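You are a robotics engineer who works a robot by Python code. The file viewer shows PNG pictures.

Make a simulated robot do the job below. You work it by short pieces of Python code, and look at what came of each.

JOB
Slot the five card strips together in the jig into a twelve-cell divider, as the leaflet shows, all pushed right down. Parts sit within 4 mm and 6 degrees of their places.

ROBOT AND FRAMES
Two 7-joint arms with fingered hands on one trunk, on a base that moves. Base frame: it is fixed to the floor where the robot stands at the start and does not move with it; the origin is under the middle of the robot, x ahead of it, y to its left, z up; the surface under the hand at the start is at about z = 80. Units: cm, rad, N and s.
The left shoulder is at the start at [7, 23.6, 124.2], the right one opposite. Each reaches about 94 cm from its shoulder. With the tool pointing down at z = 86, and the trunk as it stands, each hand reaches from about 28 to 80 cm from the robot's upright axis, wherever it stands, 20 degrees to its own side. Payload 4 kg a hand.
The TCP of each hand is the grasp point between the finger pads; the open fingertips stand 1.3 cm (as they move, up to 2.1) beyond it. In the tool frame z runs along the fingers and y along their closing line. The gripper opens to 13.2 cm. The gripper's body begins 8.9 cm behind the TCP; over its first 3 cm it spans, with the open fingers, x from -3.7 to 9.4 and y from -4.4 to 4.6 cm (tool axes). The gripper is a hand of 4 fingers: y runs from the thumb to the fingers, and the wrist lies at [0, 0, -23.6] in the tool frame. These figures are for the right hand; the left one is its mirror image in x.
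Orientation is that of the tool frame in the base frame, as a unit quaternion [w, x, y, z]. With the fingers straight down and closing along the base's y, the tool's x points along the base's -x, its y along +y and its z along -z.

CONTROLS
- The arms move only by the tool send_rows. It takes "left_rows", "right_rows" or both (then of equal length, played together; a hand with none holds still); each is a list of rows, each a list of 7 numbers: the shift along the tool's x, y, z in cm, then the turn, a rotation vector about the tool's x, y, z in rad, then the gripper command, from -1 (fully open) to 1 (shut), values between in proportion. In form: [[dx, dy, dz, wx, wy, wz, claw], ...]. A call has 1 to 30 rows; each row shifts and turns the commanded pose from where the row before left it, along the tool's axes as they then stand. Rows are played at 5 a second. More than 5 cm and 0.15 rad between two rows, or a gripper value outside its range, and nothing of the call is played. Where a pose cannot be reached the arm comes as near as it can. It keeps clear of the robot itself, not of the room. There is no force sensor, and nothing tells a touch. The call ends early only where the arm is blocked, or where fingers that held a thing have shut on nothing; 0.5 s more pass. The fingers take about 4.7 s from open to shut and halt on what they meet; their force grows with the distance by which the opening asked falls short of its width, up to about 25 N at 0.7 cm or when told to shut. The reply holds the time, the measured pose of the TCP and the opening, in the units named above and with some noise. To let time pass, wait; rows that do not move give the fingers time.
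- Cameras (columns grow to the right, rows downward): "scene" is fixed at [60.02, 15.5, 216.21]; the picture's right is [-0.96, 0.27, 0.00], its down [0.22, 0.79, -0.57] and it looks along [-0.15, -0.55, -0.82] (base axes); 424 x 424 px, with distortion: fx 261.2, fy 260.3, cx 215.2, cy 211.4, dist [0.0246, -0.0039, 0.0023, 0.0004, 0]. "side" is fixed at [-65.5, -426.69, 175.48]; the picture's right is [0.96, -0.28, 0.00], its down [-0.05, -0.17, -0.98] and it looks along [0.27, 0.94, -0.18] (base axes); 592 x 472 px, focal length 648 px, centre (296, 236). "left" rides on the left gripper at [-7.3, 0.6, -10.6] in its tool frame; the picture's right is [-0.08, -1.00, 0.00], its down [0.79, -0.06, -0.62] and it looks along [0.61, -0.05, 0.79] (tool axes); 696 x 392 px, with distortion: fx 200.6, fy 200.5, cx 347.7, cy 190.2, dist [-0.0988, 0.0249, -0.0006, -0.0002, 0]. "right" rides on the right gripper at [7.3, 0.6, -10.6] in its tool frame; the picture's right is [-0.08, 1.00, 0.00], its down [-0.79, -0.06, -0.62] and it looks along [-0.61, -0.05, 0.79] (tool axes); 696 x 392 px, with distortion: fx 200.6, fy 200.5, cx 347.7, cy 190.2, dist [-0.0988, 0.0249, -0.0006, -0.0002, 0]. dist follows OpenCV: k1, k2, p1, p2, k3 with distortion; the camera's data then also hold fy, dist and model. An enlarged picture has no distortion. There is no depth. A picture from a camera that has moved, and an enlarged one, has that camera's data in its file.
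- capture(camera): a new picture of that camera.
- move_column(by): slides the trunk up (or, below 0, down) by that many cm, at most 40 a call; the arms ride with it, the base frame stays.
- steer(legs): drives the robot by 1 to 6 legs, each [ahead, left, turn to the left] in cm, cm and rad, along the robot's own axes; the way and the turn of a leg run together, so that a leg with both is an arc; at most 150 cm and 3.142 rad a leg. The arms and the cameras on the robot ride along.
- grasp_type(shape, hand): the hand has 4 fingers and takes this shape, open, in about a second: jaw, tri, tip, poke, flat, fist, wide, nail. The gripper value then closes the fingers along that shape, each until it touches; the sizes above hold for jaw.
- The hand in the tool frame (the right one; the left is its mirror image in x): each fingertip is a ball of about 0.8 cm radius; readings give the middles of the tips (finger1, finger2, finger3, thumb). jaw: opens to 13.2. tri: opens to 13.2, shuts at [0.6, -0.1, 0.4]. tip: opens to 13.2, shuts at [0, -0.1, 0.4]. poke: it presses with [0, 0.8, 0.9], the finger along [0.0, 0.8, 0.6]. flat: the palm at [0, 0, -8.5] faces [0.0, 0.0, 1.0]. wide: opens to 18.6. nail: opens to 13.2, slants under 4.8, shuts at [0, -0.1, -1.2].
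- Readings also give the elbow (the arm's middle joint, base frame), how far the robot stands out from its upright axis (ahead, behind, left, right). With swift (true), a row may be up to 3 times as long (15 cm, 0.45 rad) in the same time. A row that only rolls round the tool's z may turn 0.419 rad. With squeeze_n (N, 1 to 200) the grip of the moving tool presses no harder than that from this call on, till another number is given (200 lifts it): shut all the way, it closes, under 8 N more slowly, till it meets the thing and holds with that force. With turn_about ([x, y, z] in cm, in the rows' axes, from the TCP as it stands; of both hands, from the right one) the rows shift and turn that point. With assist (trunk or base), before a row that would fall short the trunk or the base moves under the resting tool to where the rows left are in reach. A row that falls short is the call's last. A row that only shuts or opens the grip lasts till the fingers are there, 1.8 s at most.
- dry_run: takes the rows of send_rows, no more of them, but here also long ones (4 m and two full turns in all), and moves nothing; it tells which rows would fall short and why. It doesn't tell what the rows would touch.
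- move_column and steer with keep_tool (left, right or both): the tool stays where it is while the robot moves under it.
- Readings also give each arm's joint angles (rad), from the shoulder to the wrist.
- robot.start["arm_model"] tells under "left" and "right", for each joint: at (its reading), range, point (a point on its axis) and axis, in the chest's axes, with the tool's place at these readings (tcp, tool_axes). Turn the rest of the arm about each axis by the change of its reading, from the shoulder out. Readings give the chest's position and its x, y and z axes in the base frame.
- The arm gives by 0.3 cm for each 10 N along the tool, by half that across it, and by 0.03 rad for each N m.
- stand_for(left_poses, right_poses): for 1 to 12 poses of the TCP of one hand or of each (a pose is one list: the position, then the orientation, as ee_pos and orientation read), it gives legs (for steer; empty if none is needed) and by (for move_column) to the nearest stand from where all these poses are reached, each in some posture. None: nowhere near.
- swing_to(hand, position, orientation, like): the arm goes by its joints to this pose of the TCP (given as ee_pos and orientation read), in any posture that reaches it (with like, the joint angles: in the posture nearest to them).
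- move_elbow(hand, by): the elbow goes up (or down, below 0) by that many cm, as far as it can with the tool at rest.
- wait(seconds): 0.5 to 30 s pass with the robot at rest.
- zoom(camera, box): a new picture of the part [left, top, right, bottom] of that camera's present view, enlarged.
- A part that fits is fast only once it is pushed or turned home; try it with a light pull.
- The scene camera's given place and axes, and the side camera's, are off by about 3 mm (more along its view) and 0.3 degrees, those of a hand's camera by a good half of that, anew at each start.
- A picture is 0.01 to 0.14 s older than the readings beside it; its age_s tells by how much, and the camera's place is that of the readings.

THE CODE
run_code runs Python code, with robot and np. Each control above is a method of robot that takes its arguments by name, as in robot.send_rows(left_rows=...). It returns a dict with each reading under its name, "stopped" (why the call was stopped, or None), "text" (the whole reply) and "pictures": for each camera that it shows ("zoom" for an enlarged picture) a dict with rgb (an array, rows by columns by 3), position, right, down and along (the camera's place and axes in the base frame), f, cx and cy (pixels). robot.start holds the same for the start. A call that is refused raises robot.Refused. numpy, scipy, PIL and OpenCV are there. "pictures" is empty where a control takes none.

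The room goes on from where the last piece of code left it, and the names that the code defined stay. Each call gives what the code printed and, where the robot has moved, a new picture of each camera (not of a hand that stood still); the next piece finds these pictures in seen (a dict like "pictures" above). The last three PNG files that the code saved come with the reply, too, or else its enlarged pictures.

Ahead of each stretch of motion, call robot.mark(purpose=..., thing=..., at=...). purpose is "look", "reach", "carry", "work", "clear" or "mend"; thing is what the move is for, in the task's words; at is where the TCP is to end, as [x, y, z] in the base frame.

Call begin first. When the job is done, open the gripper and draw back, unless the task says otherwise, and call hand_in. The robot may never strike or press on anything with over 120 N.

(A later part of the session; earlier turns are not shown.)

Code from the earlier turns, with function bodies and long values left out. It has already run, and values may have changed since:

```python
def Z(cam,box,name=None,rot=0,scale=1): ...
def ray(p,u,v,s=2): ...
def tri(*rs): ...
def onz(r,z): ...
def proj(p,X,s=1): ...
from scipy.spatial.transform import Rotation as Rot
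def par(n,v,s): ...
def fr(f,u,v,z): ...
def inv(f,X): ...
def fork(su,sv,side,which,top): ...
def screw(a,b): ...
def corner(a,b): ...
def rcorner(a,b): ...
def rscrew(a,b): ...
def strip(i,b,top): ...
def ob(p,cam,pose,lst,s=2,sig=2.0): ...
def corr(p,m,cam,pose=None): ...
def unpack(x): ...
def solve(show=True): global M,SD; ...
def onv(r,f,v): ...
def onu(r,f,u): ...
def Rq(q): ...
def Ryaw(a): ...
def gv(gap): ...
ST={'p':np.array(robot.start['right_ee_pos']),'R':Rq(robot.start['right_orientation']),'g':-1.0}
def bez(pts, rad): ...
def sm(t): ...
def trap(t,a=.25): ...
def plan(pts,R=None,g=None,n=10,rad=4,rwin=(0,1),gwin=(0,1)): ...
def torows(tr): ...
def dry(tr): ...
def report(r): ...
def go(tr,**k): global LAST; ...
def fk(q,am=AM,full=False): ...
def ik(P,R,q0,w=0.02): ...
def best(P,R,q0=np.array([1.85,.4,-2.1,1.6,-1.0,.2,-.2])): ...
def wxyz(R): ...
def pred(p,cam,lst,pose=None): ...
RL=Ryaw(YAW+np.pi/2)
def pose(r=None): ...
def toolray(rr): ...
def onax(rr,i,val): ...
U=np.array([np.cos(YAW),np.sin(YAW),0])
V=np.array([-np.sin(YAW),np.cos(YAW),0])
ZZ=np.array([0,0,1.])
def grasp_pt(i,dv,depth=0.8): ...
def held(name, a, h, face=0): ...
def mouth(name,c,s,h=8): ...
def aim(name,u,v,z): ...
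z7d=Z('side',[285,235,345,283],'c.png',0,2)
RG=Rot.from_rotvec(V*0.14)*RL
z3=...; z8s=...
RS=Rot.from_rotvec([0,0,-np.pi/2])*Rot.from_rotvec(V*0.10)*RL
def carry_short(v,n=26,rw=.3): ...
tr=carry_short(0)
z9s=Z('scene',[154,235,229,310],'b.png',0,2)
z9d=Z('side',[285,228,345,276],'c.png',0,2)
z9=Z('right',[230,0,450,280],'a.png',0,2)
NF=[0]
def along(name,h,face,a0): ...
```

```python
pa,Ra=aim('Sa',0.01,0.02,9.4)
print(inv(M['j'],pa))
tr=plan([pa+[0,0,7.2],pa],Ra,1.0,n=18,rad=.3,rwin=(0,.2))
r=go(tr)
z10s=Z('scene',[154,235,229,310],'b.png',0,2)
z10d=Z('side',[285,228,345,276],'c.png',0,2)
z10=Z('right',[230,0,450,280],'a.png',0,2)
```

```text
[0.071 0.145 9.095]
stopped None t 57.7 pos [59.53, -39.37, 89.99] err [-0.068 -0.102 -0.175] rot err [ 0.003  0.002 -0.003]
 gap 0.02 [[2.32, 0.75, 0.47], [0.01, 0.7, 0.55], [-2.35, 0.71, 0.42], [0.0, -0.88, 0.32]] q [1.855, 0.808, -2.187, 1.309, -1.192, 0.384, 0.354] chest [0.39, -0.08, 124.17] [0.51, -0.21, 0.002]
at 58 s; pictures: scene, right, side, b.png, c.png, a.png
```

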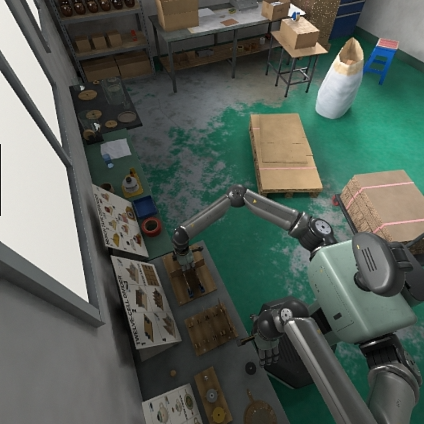

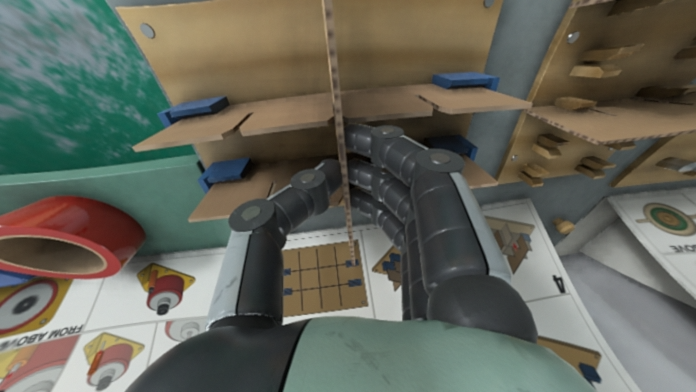

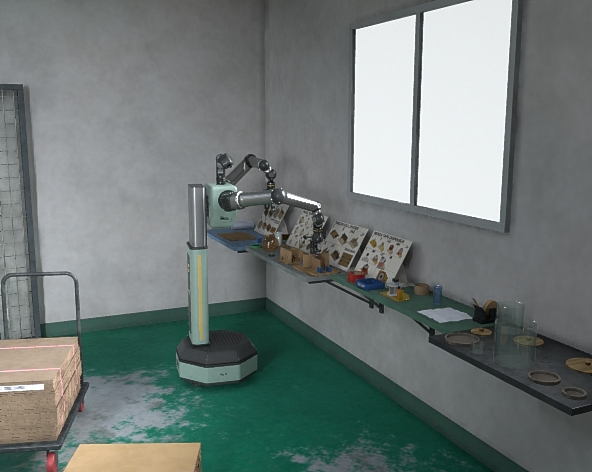

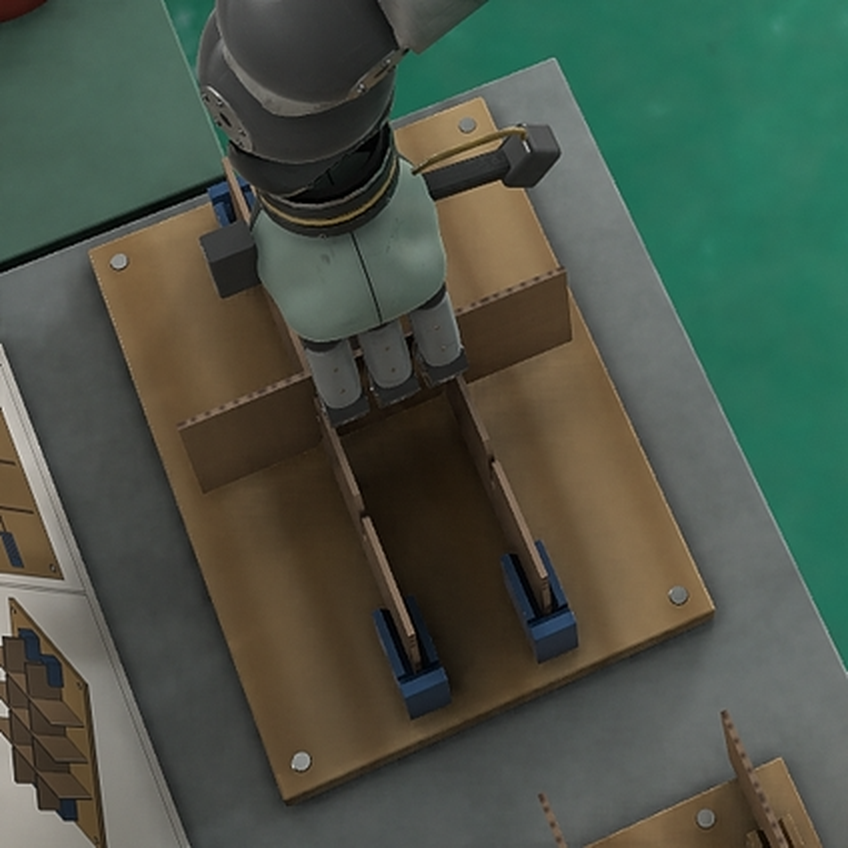

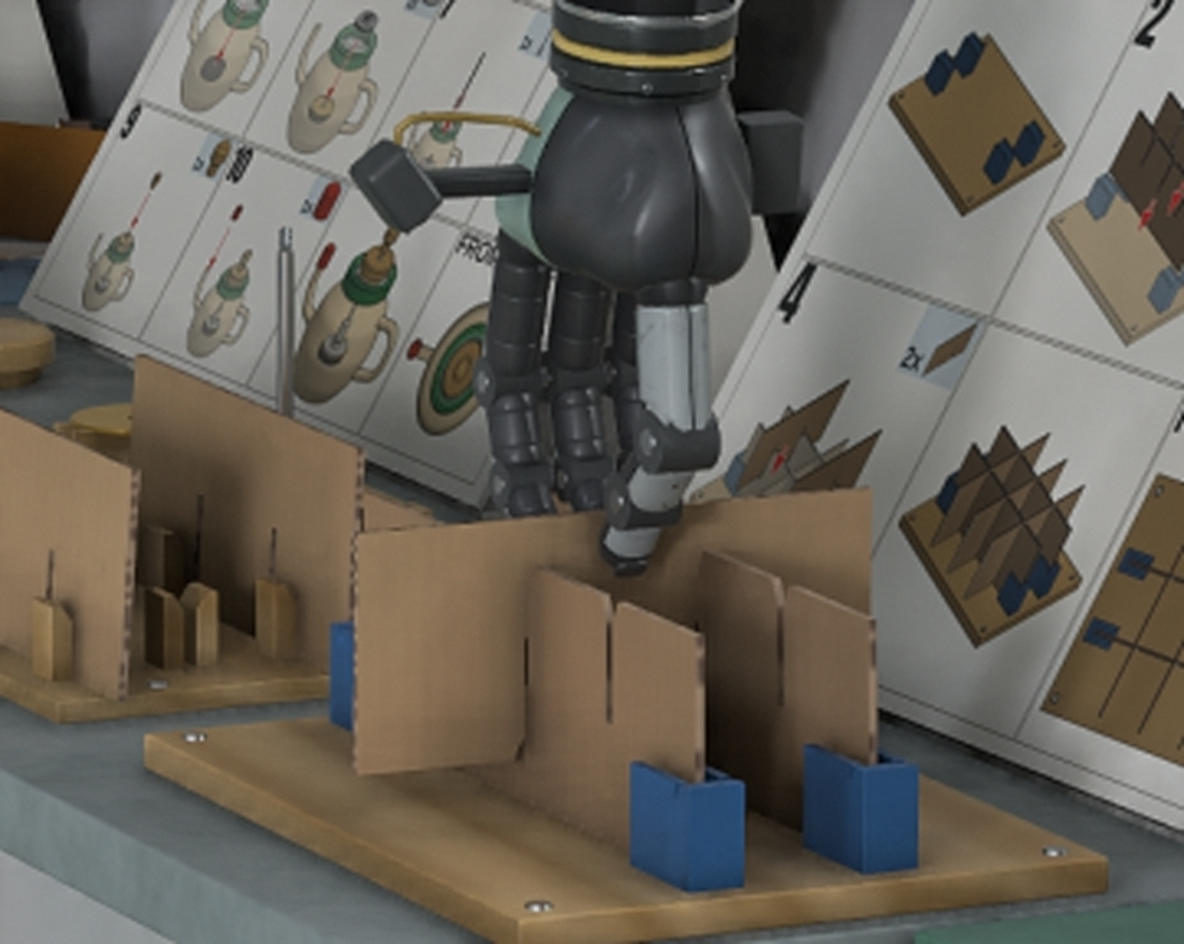

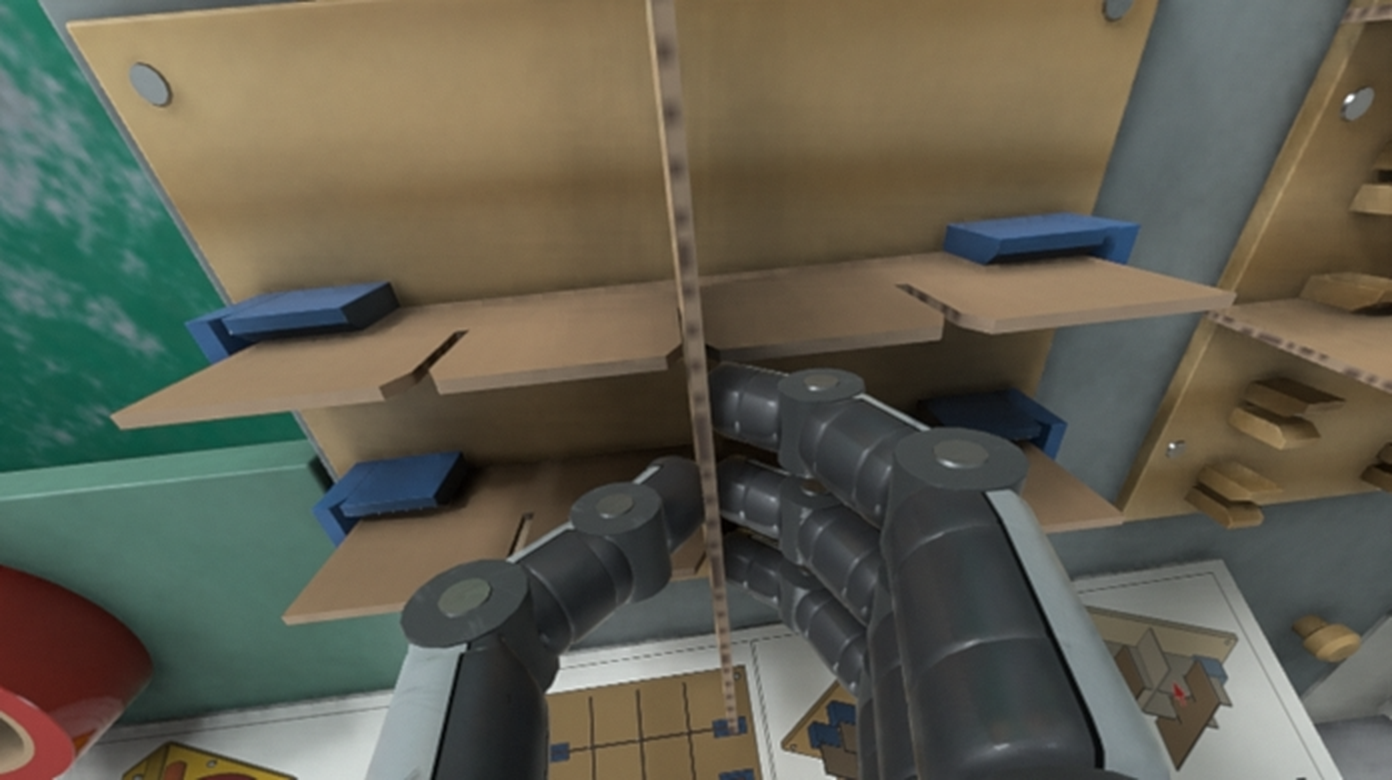

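```python
robot.mark(purpose='clear',thing='first short card strip',at=ST['p'].round(1).tolist())
r=go([(ST['p'],ST['R'],gv(1.8))])
z11s=Z('scene',[154,235,229,310],'b.png',0,2)
z11d=Z('side',[285,228,345,276],'c.png',0,2)
z11=Z('right',[230,0,450,280],'a.png',0,2)
def predS(p,cam,v): pred(p,cam,[('u%d z%d'%(b,h),(lambda m,b=b,h=h: fr(m['j'],b*9.3,v,h))) for b in (-1,1) for h in (0,8)])
predS(z11d,'cd',0);predS(z11s,'cs',0)
```

```text
stopped None t 59.1 pos [59.53, -39.38, 90.01] err [-0.068 -0.112 -0.155] rot err [ 0.003  0.002 -0.003]
 gap 1.92 [[2.39, 1.76, 0.48], [-0.01, 1.68, 0.51], [-2.35, 1.68, 0.54], [0.02, -1.85, 0.32]] q [1.855, 0.808, -2.187, 1.309, -1.192, 0.382, 0.354] chest [0.39, -0.08, 124.17] [0.51, -0.21, 0.002]
u-1 z0 [358. 820.]; u-1 z8 [359. 579.]; u1 z0 [869. 767.]; u1 z8 [871. 530.]; 
u-1 z0 [570. 349.]; u-1 z8 [564. 280.]; u1 z0 [205. 501.]; u1 z8 [180. 438.];
at 59 s; pictures: scene, right, side, b.png, c.png, a.png
```

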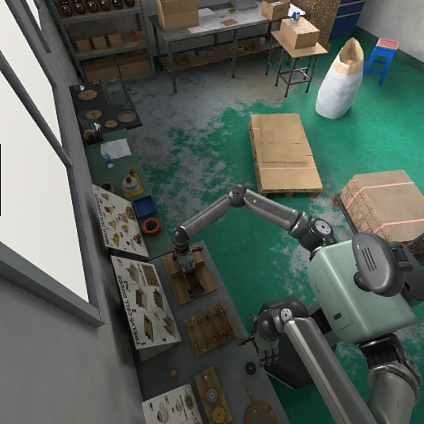

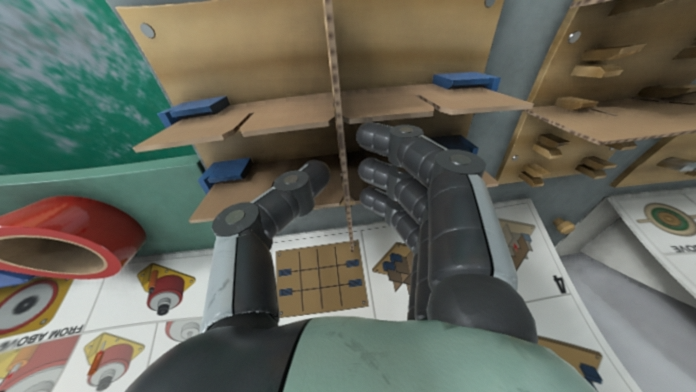

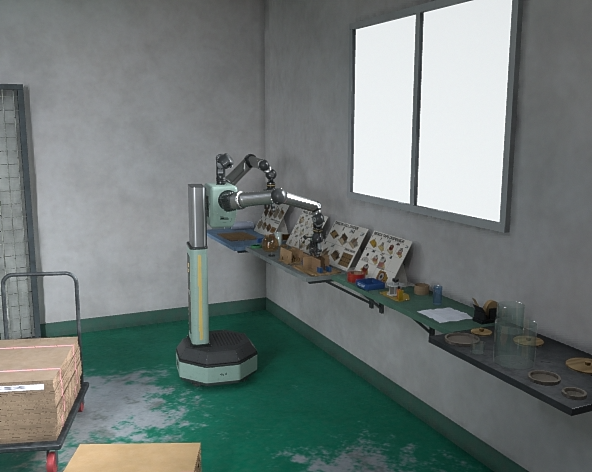

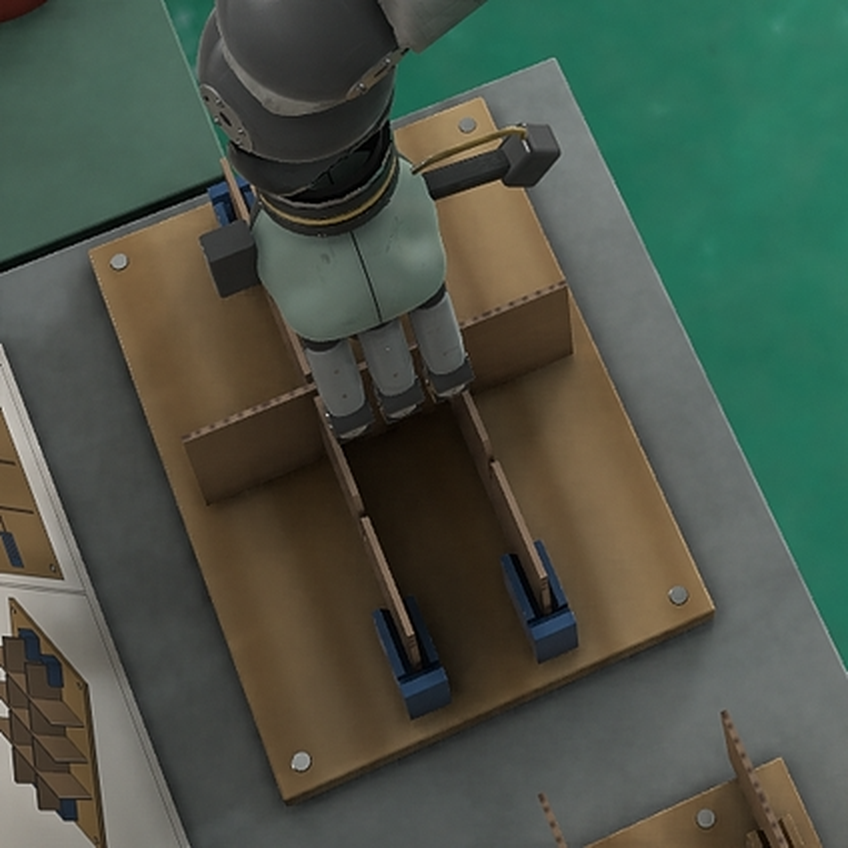

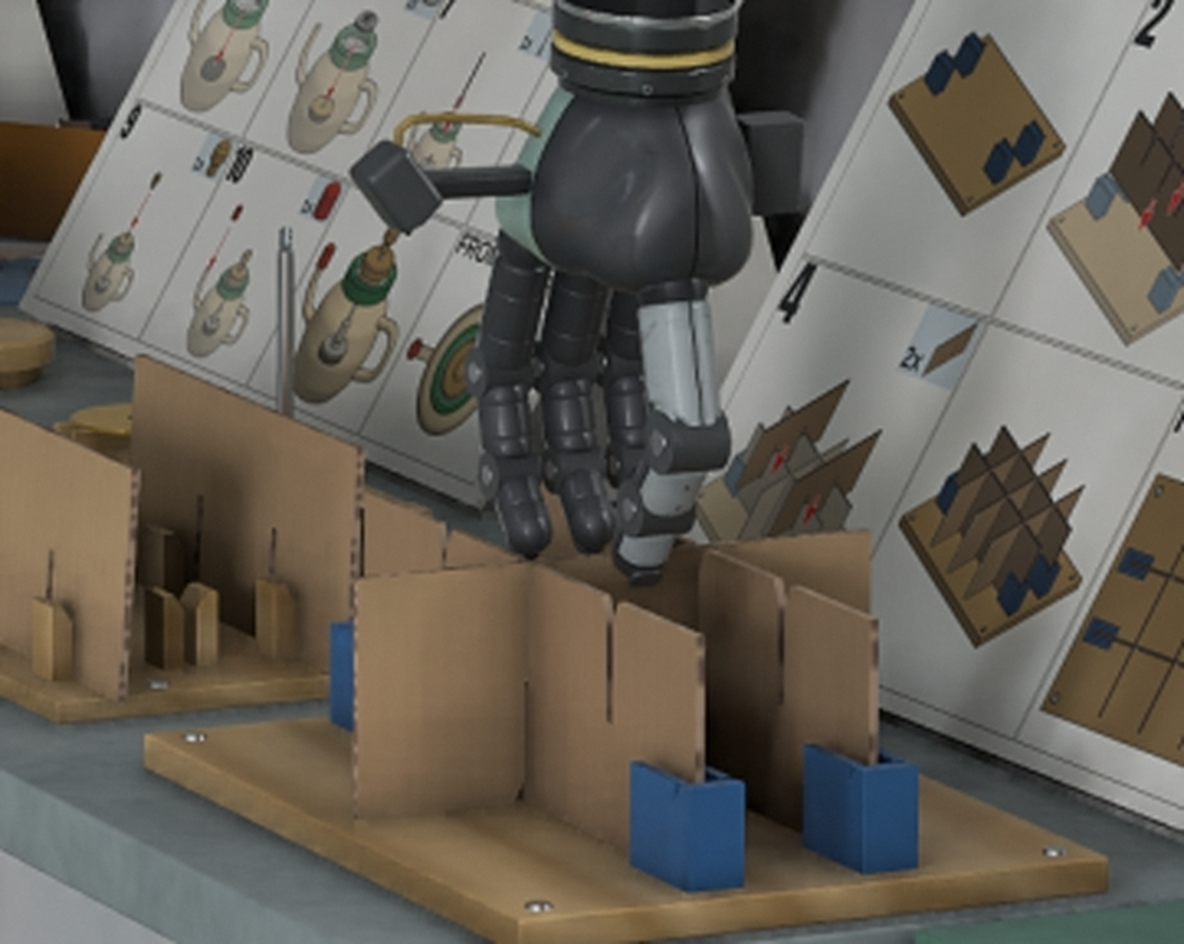

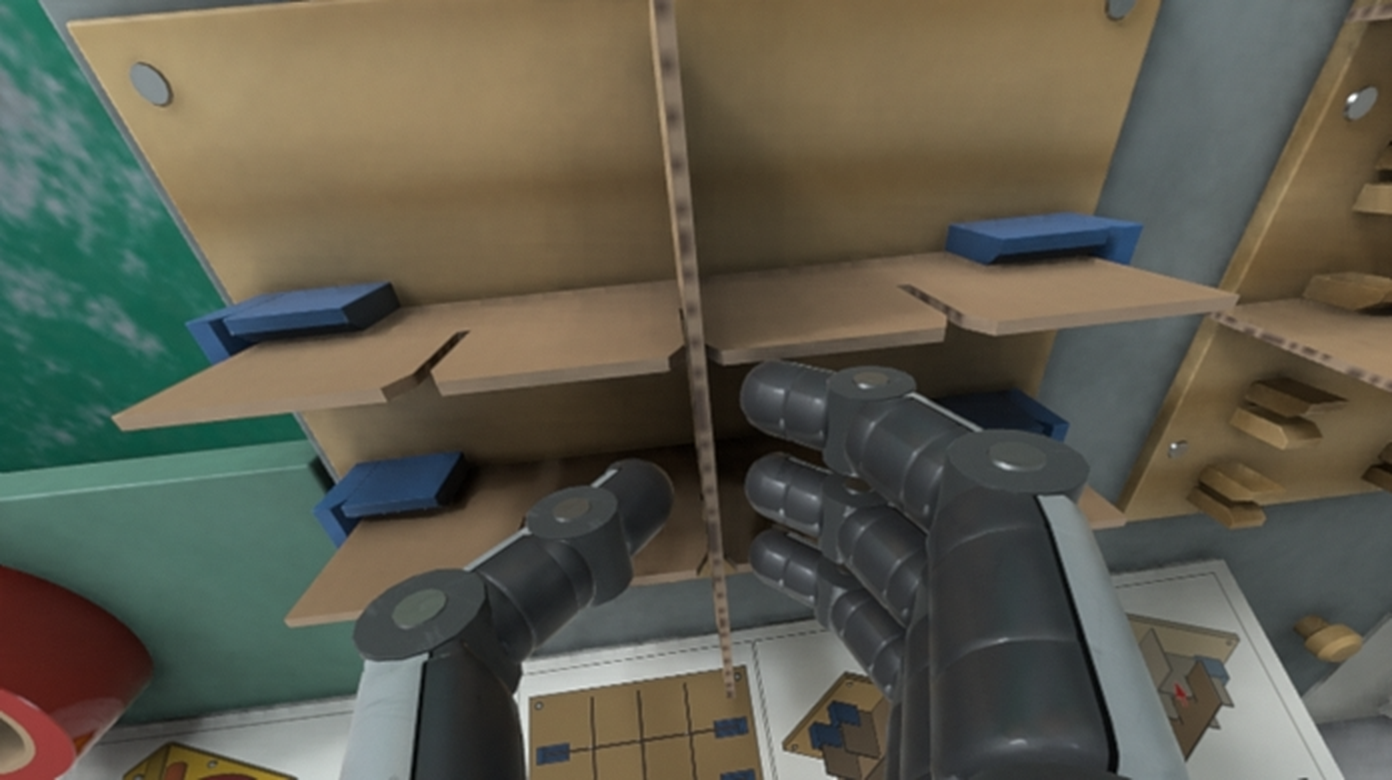

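```python
def press(v,name):
    P=fr(M['j'],0.05,v-1.74+0.1,8.9)
    robot.mark(purpose='work',thing=name+', pushed right down',at=P.round(1).tolist())
    return go(plan([ST['p']+[0,0,1.0],P+[0,0,1.2],P],n=7,rad=.7))
r=press(0,'first short card strip')
z12d=Z('side',[285,228,345,276],'c.png',0,2)
z12=Z('right',[230,0,450,280],'a.png',0,1)
```

```text
stopped None t 61.0 pos [59.86, -41.1, 90.47] err [ 0.027 -0.063  0.5  ] rot err [ 0.009  0.003 -0.003]
 gap 1.89 [[2.34, 1.54, 0.51], [-0.01, 1.68, 0.51], [-2.35, 1.68, 0.54], [0.02, -1.85, 0.32]] q [1.854, 0.812, -2.196, 1.253, -1.199, 0.407, 0.298] chest [0.29, -0.02, 124.13] [0.51, -0.21, 0.002]
at 61 s; pictures: scene, right, side, c.png, a.png
```

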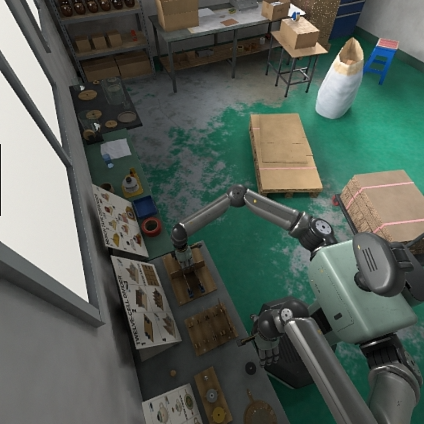

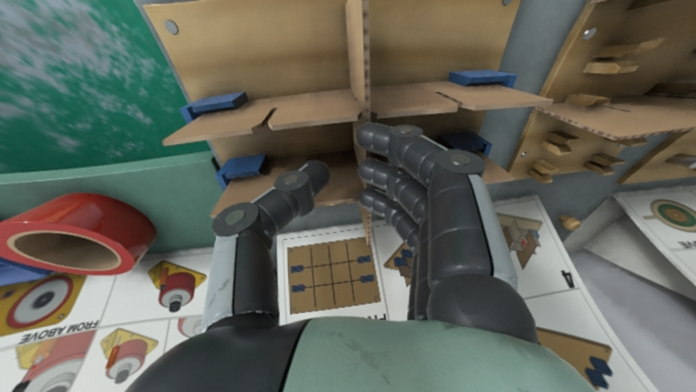

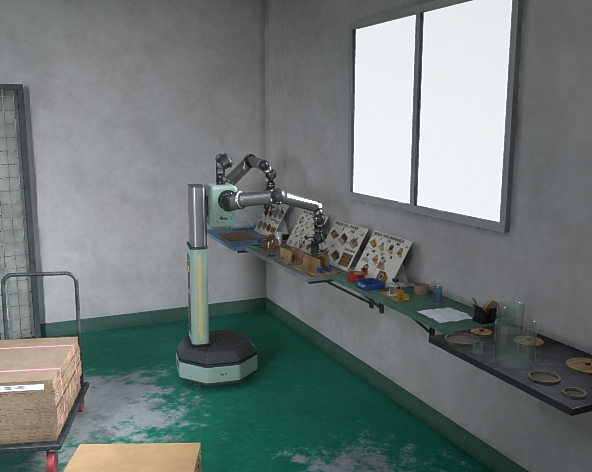

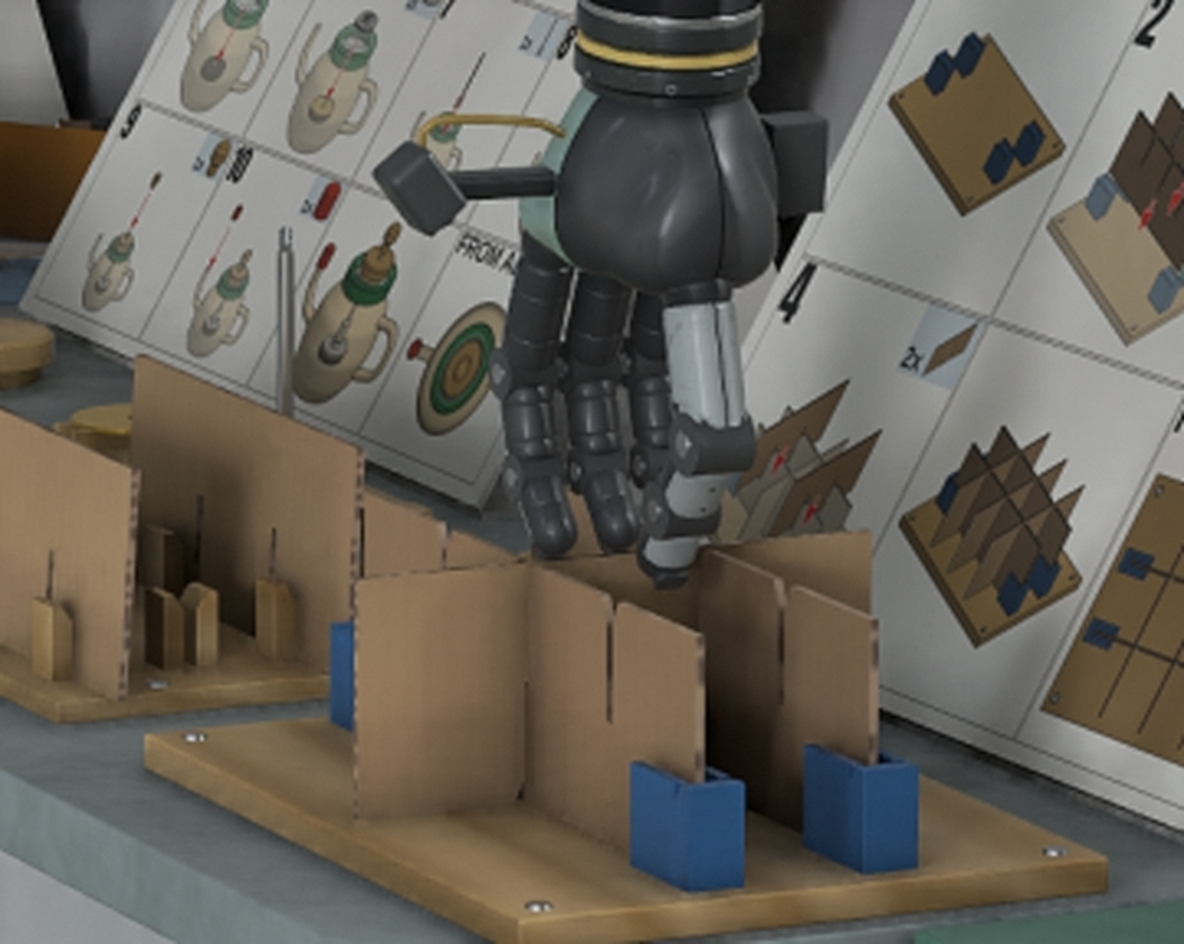

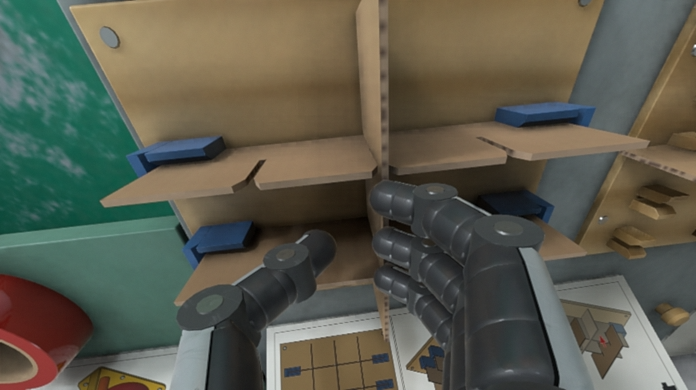

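```python
def reach_short(i,name):
    global z3
    G=grasp_pt(i,0,0.33)+0.03*U
    robot.mark(purpose='reach',thing=name,at=G.round(1).tolist())
    tr=plan([ST['p']+[0,0,4.5],G+[0,0,6]+.35*U,G],RG,gv(1.8),n=22,rad=[3.5,4],rwin=(.12,.85))
    dry(tr)
    r=go(tr)
    z3=Z('right',[230,60,450,260],'a.png',0,2)
reach_short(2,'second short card strip')
```

```text
max 2.392515830964503 0.1147015876100287
every row is in reach
right fingertips at the last pose, as now bent (base frame): [[54.2, -12.0, 88.1], [53.9, -9.8, 88.1], [53.6, -7.5, 88.1], [57.4, -9.3, 87.8]]
stopped None t 66.5 pos [55.53, -9.46, 88.31] err [-0.14   0.061  0.01 ] rot err [-0.001  0.005  0.003]
 gap 1.79 [[2.31, 1.73, 0.6], [0.01, 1.75, 0.61], [-2.26, 1.7, 0.61], [0.02, -1.85, 0.32]] q [1.848, 0.192, -2.21, 1.421, -1.1, 0.478, -0.508] chest [0.5, 0.04, 124.08] [0.51, -0.21, 0.002]
at 67 s; pictures: scene, right, side, a.png
```

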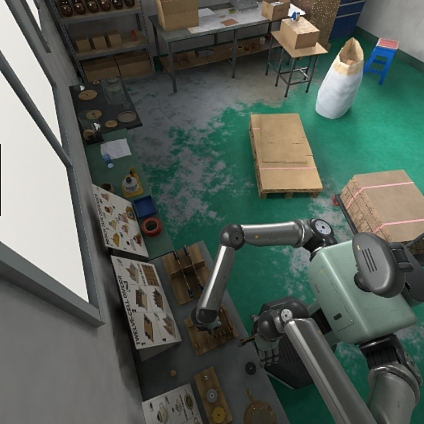

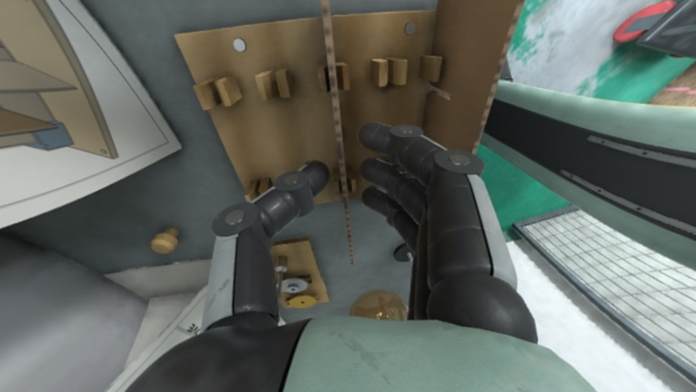

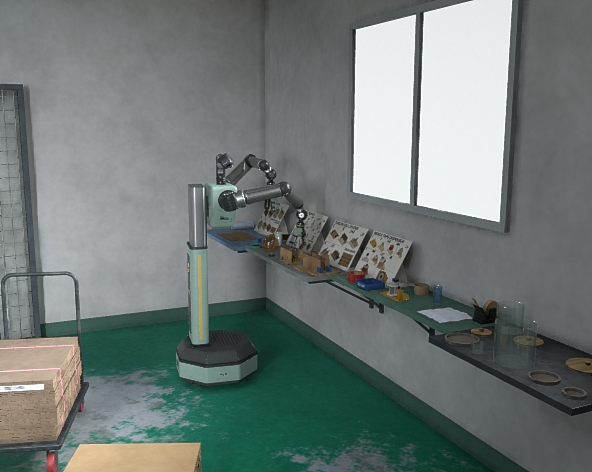

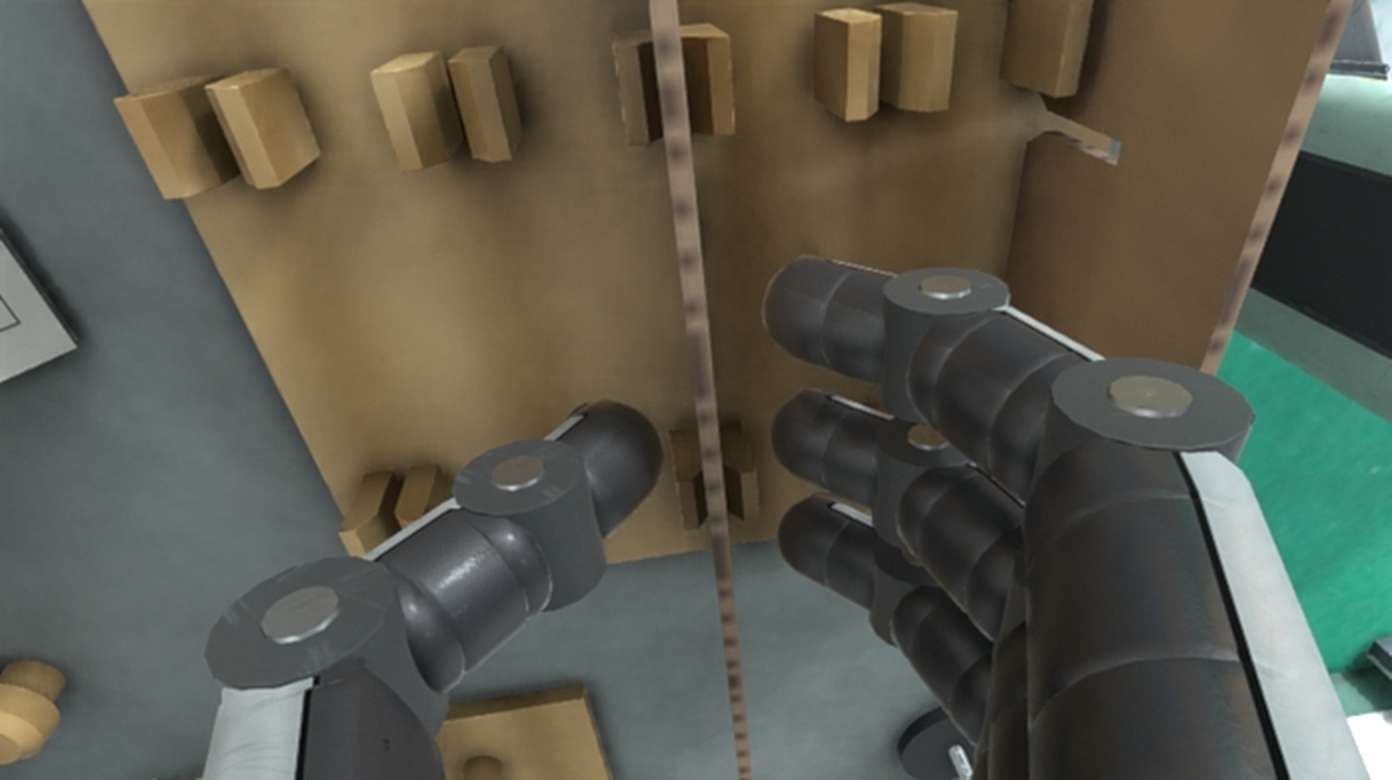

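```python
r=go([(ST['p'],ST['R'],1.0)],squeeze_n=15)
tr=carry_short(-6.2+0.15,n=27,rw=.28)
if 'every row is in reach' in robot.dry_run(right_rows=torows(tr))['text']:
    robot.mark(purpose='carry',thing='second short card strip',at=fr(M['j'],0,-6.1,9.1).round(1).tolist())
    r=go(tr)
    z13s=Z('scene',[154,235,229,310],'b.png',0,2)
    z13d=Z('side',[285,228,345,276],'c.png',0,2)
    z13=Z('right',[230,0,450,280],'a.png',0,2)
```

```text
stopped None t 67.9 pos [55.55, -9.43, 88.32] err [-0.12   0.091  0.02 ] rot err [-0.     0.003  0.001]
 gap 0.0 [[2.33, 0.59, 0.51], [-0.07, 0.59, 0.42], [-2.34, 0.59, 0.53], [0.0, -0.87, 0.24]] q [1.848, 0.19, -2.21, 1.419, -1.101, 0.478, -0.508] chest [0.51, 0.04, 124.08] [0.51, -0.21, 0.002]
[55.7 -9.5 88.5] 0.0 | [55.7 -9.5 89. ] 0.0 | [55.7 -9.5 89.8] 0.0 | [55.8 -9.5 91. ] 0.0 | [55.9 -9.5 92.6] 0.0 | [55.9 -9.5 94.4] 0.0 | [56.  -9.5 96.6] 0.0 | [ 56.2 -10.3  98.7] 0.0 | [ 56.5 -12.4  99.6] 0.04 | [ 56.8 -14.7  99.6] 0.11 | [ 57.  -17.   99.6] 0.2 | [ 57.3 -19.3  99.6] 0.3 | 
max 2.3020865957203895 0.09921987139497222
every row is in reach
right fingertips at the last pose, as now bent (base frame): [[58.0, -45.2, 97.3], [60.2, -44.8, 97.3], [62.5, -44.5, 97.3], [60.4, -46.3, 97.4]]
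stopped None t 73.8 pos [60.37, -45.58, 97.69] err [-0.05  -0.141 -0.08 ] rot err [0.004 0.001 0.001]
 gap 0.0 [[2.33, 0.59, 0.51], [-0.07, 0.59, 0.42], [-2.34, 0.59, 0.53], [0.0, -0.87, 0.24]] q [1.986, 0.801, -2.253, 1.117, -1.34, 0.522, 0.126] chest [0.48, -0.05, 124.29] [0.51, -0.21, 0.002]
at 74 s; pictures: scene, right, side, b.png, c.png, a.png
```

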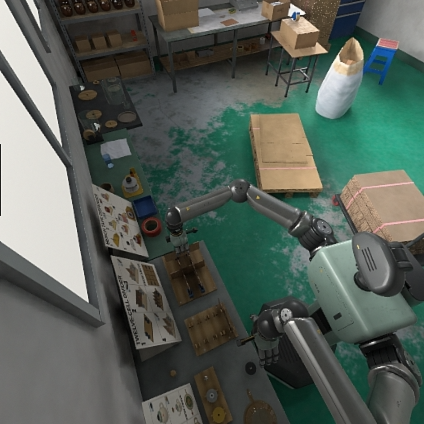

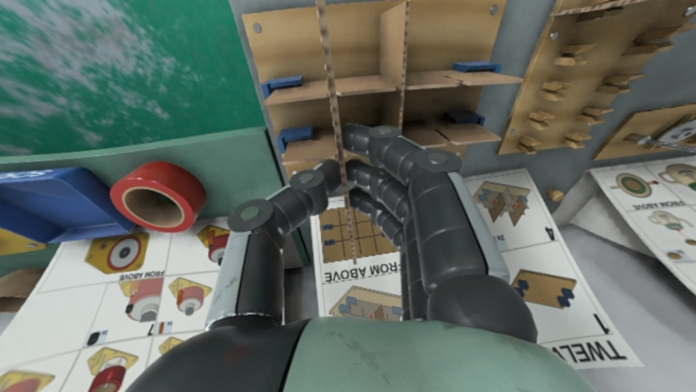

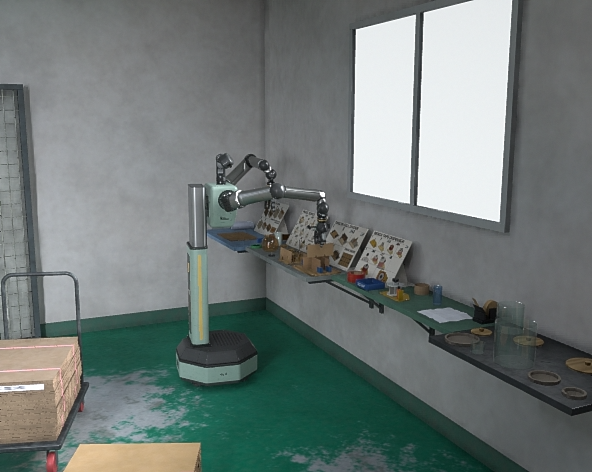

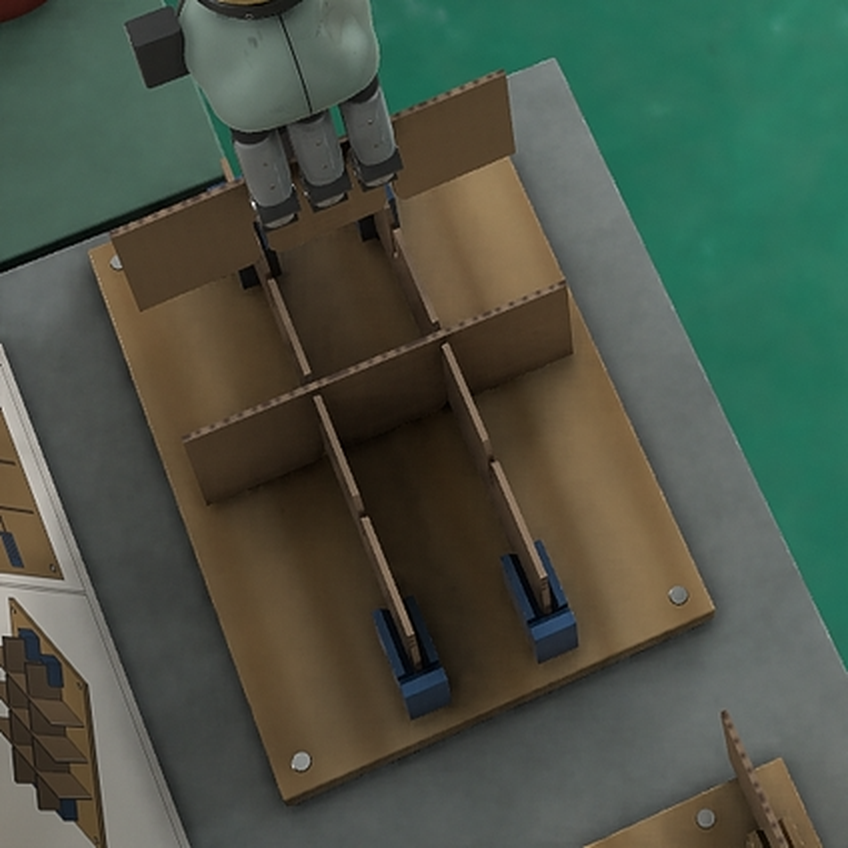

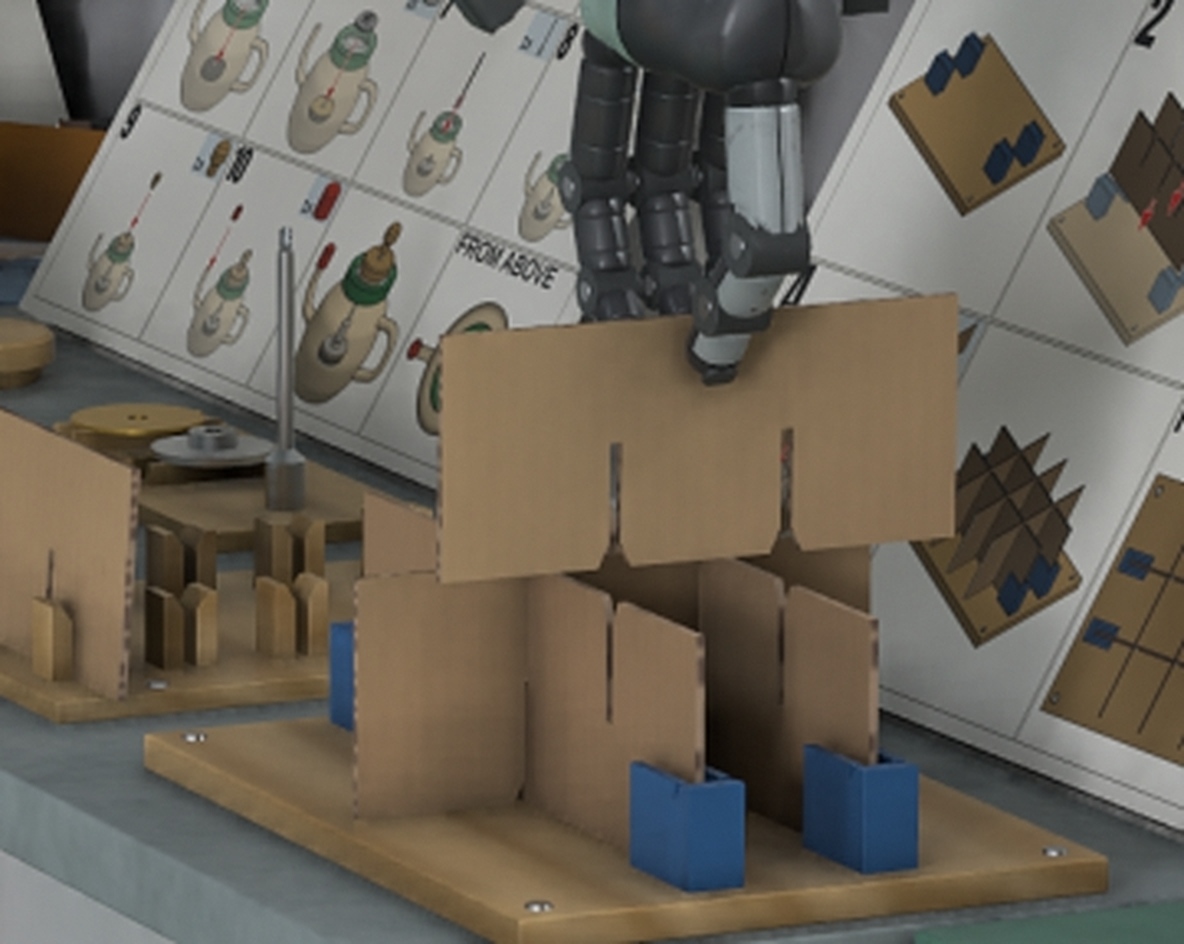

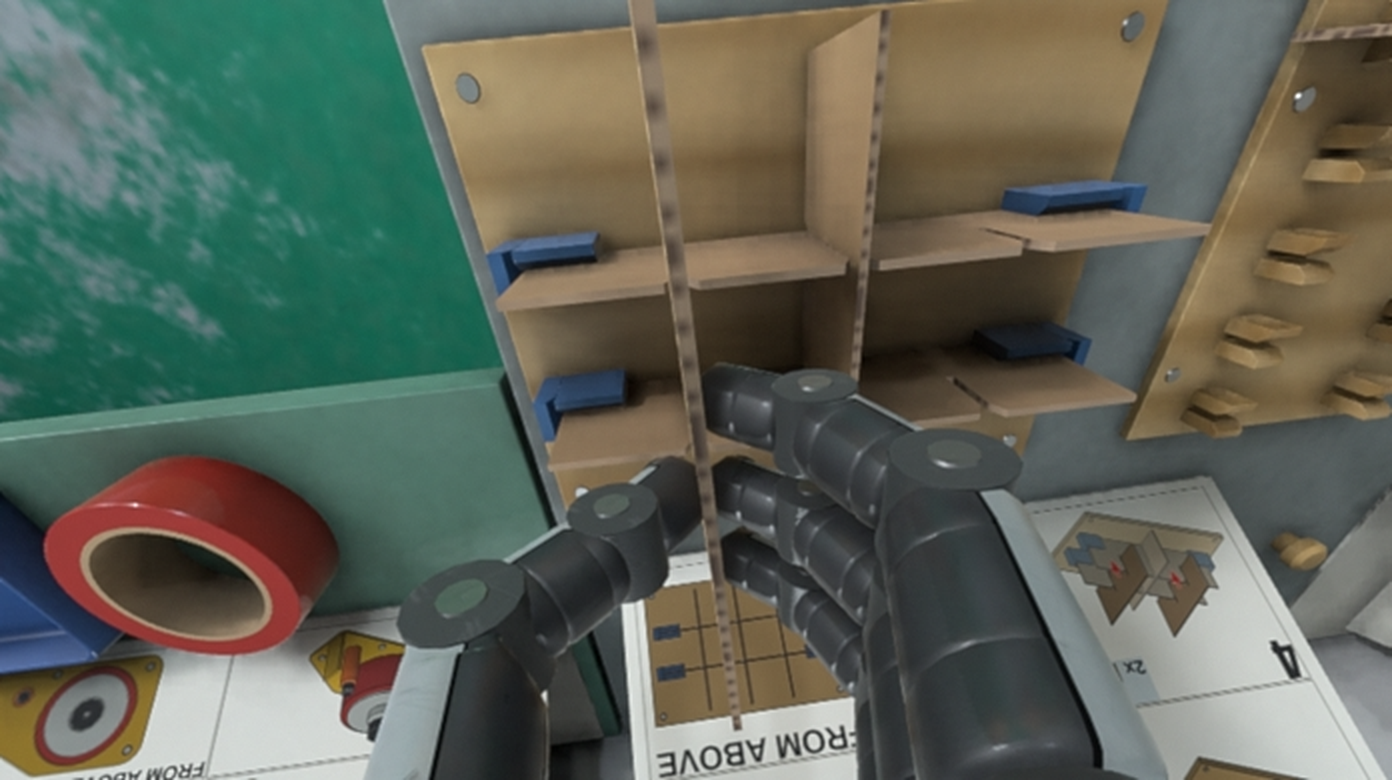

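```python
par('Sb',[0,-6.2,17,0,0,0],[1,1,1,.1,.05,.05])
par('L1b',[-3.1,0,8,0,0,0],[.3,.2,.03,.002,.03,.005]);par('L2b',[3.1,0,8,0,0,0],[.3,.2,.03,.002,.03,.005])
ob(z13d,'cd',None,[(held('Sb',-9.3,8),442,337),(held('Sb',-9.3,0),439,583),(held('Sb',9.3,8,-1),958,294),(held('Sb',9.3,0,-1),953,535),(held('L1b',-12.4,8),699,634),(held('L2b',-12.4,8),873,620)])
ob(z13s,'cs',None,[(held('Sb',-9.3,8),504,72),(held('Sb',-9.3,0,1),515,152),(held('Sb',9.3,8),110,234),(held('Sb',9.3,0,1),139,312),(held('L1b',12.4,8),544,573),(held('L2b',12.4,8),412,633)])
ob(z13,'cr','r13',[(screw(-1,-1),468,88),(screw(-1,1),1133,26),(screw(1,1),1009,441),(rscrew(-1,-1),1304,98),(held('L1b',-12.4,8),498,307),(held('L1b',12.4,8),1210,231),(held('L2b',-12.4,8),551,468),(held('L2b',12.4,8),1137,399),(held('Sb',9.3,8),737,729),(along('Sb',8,1,-9),654,2),(along('Sb',0,-1,-9),628,2),(mouth('L1b',-6.2,-1),663,290),(mouth('L1b',-6.2,1),697,286),(mouth('L1b',0,-1),843,271),(mouth('L1b',0,1),881,266)])
solve(False);print(M['Sb'],SD['Sb'],M['L1b'],M['L2b'],M['j'],M['r13'])
for a,n in ((-3.1,'L1b'),(3.1,'L2b')): print(inv(M['j'],held('Sb',a,0)(M)),inv(M['j'],held(n,-6.2,8)(M)))
print(inv(M['j'],pose()[0]),inv(M['j'],ST['p']))
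```

```text
rms 0.5043494415033923 bad [(143, 682, 753, array([2.7, 1.1]))]
[-0.17  -6.305 17.075 -0.006  0.007  0.02 ] [0.04  0.042 0.037 0.006 0.003 0.003] [-3.135  0.041  8.018  0.     0.     0.   ] [3.044 0.105 7.999 0.001 0.    0.001] [ 59.554 -39.411  81.062   0.144] [-0.019  0.026 -0.025 -0.001 -0.001  0.   ]
[-3.322 -6.411  9.096] [-3.133 -6.159  8.018]
[ 2.876 -6.289  9.054] [ 3.048 -6.095  7.994]
[-0.078 -6.222 16.628] [-0.009 -6.089 16.708]
at 74 s; pictures: none, as the robot has not moved
```

```python
M['Sb'][5]-=0.007   # line between the two slots
pa,Ra=aim('Sb',-0.04,-6.13,9.5)
print(inv(M['j'],pa))
tr=plan([pa+[0,0,7.15],pa],Ra,1.0,n=18,rad=.3,rwin=(0,.2))
r=go(tr)
z14d=Z('side',[285,228,345,276],'c.png',0,2)
z14=Z('right',[230,0,450,280],'a.png',0,1)
```

```text
[ 0.127 -5.914  9.135]
stopped None t 78.4 pos [60.51, -45.22, 90.15] err [-0.019  0.026 -0.047] rot err [0.002 0.002 0.001]
 gap 0.0 [[2.33, 0.59, 0.51], [-0.07, 0.59, 0.42], [-2.34, 0.59, 0.53], [0.03, -1.04, 0.36]] q [1.847, 0.813, -2.25, 1.127, -1.182, 0.475, 0.199] chest [0.49, -0.06, 124.26] [0.51, -0.21, 0.002]
at 78 s; pictures: scene, right, side, c.png, a.png
```

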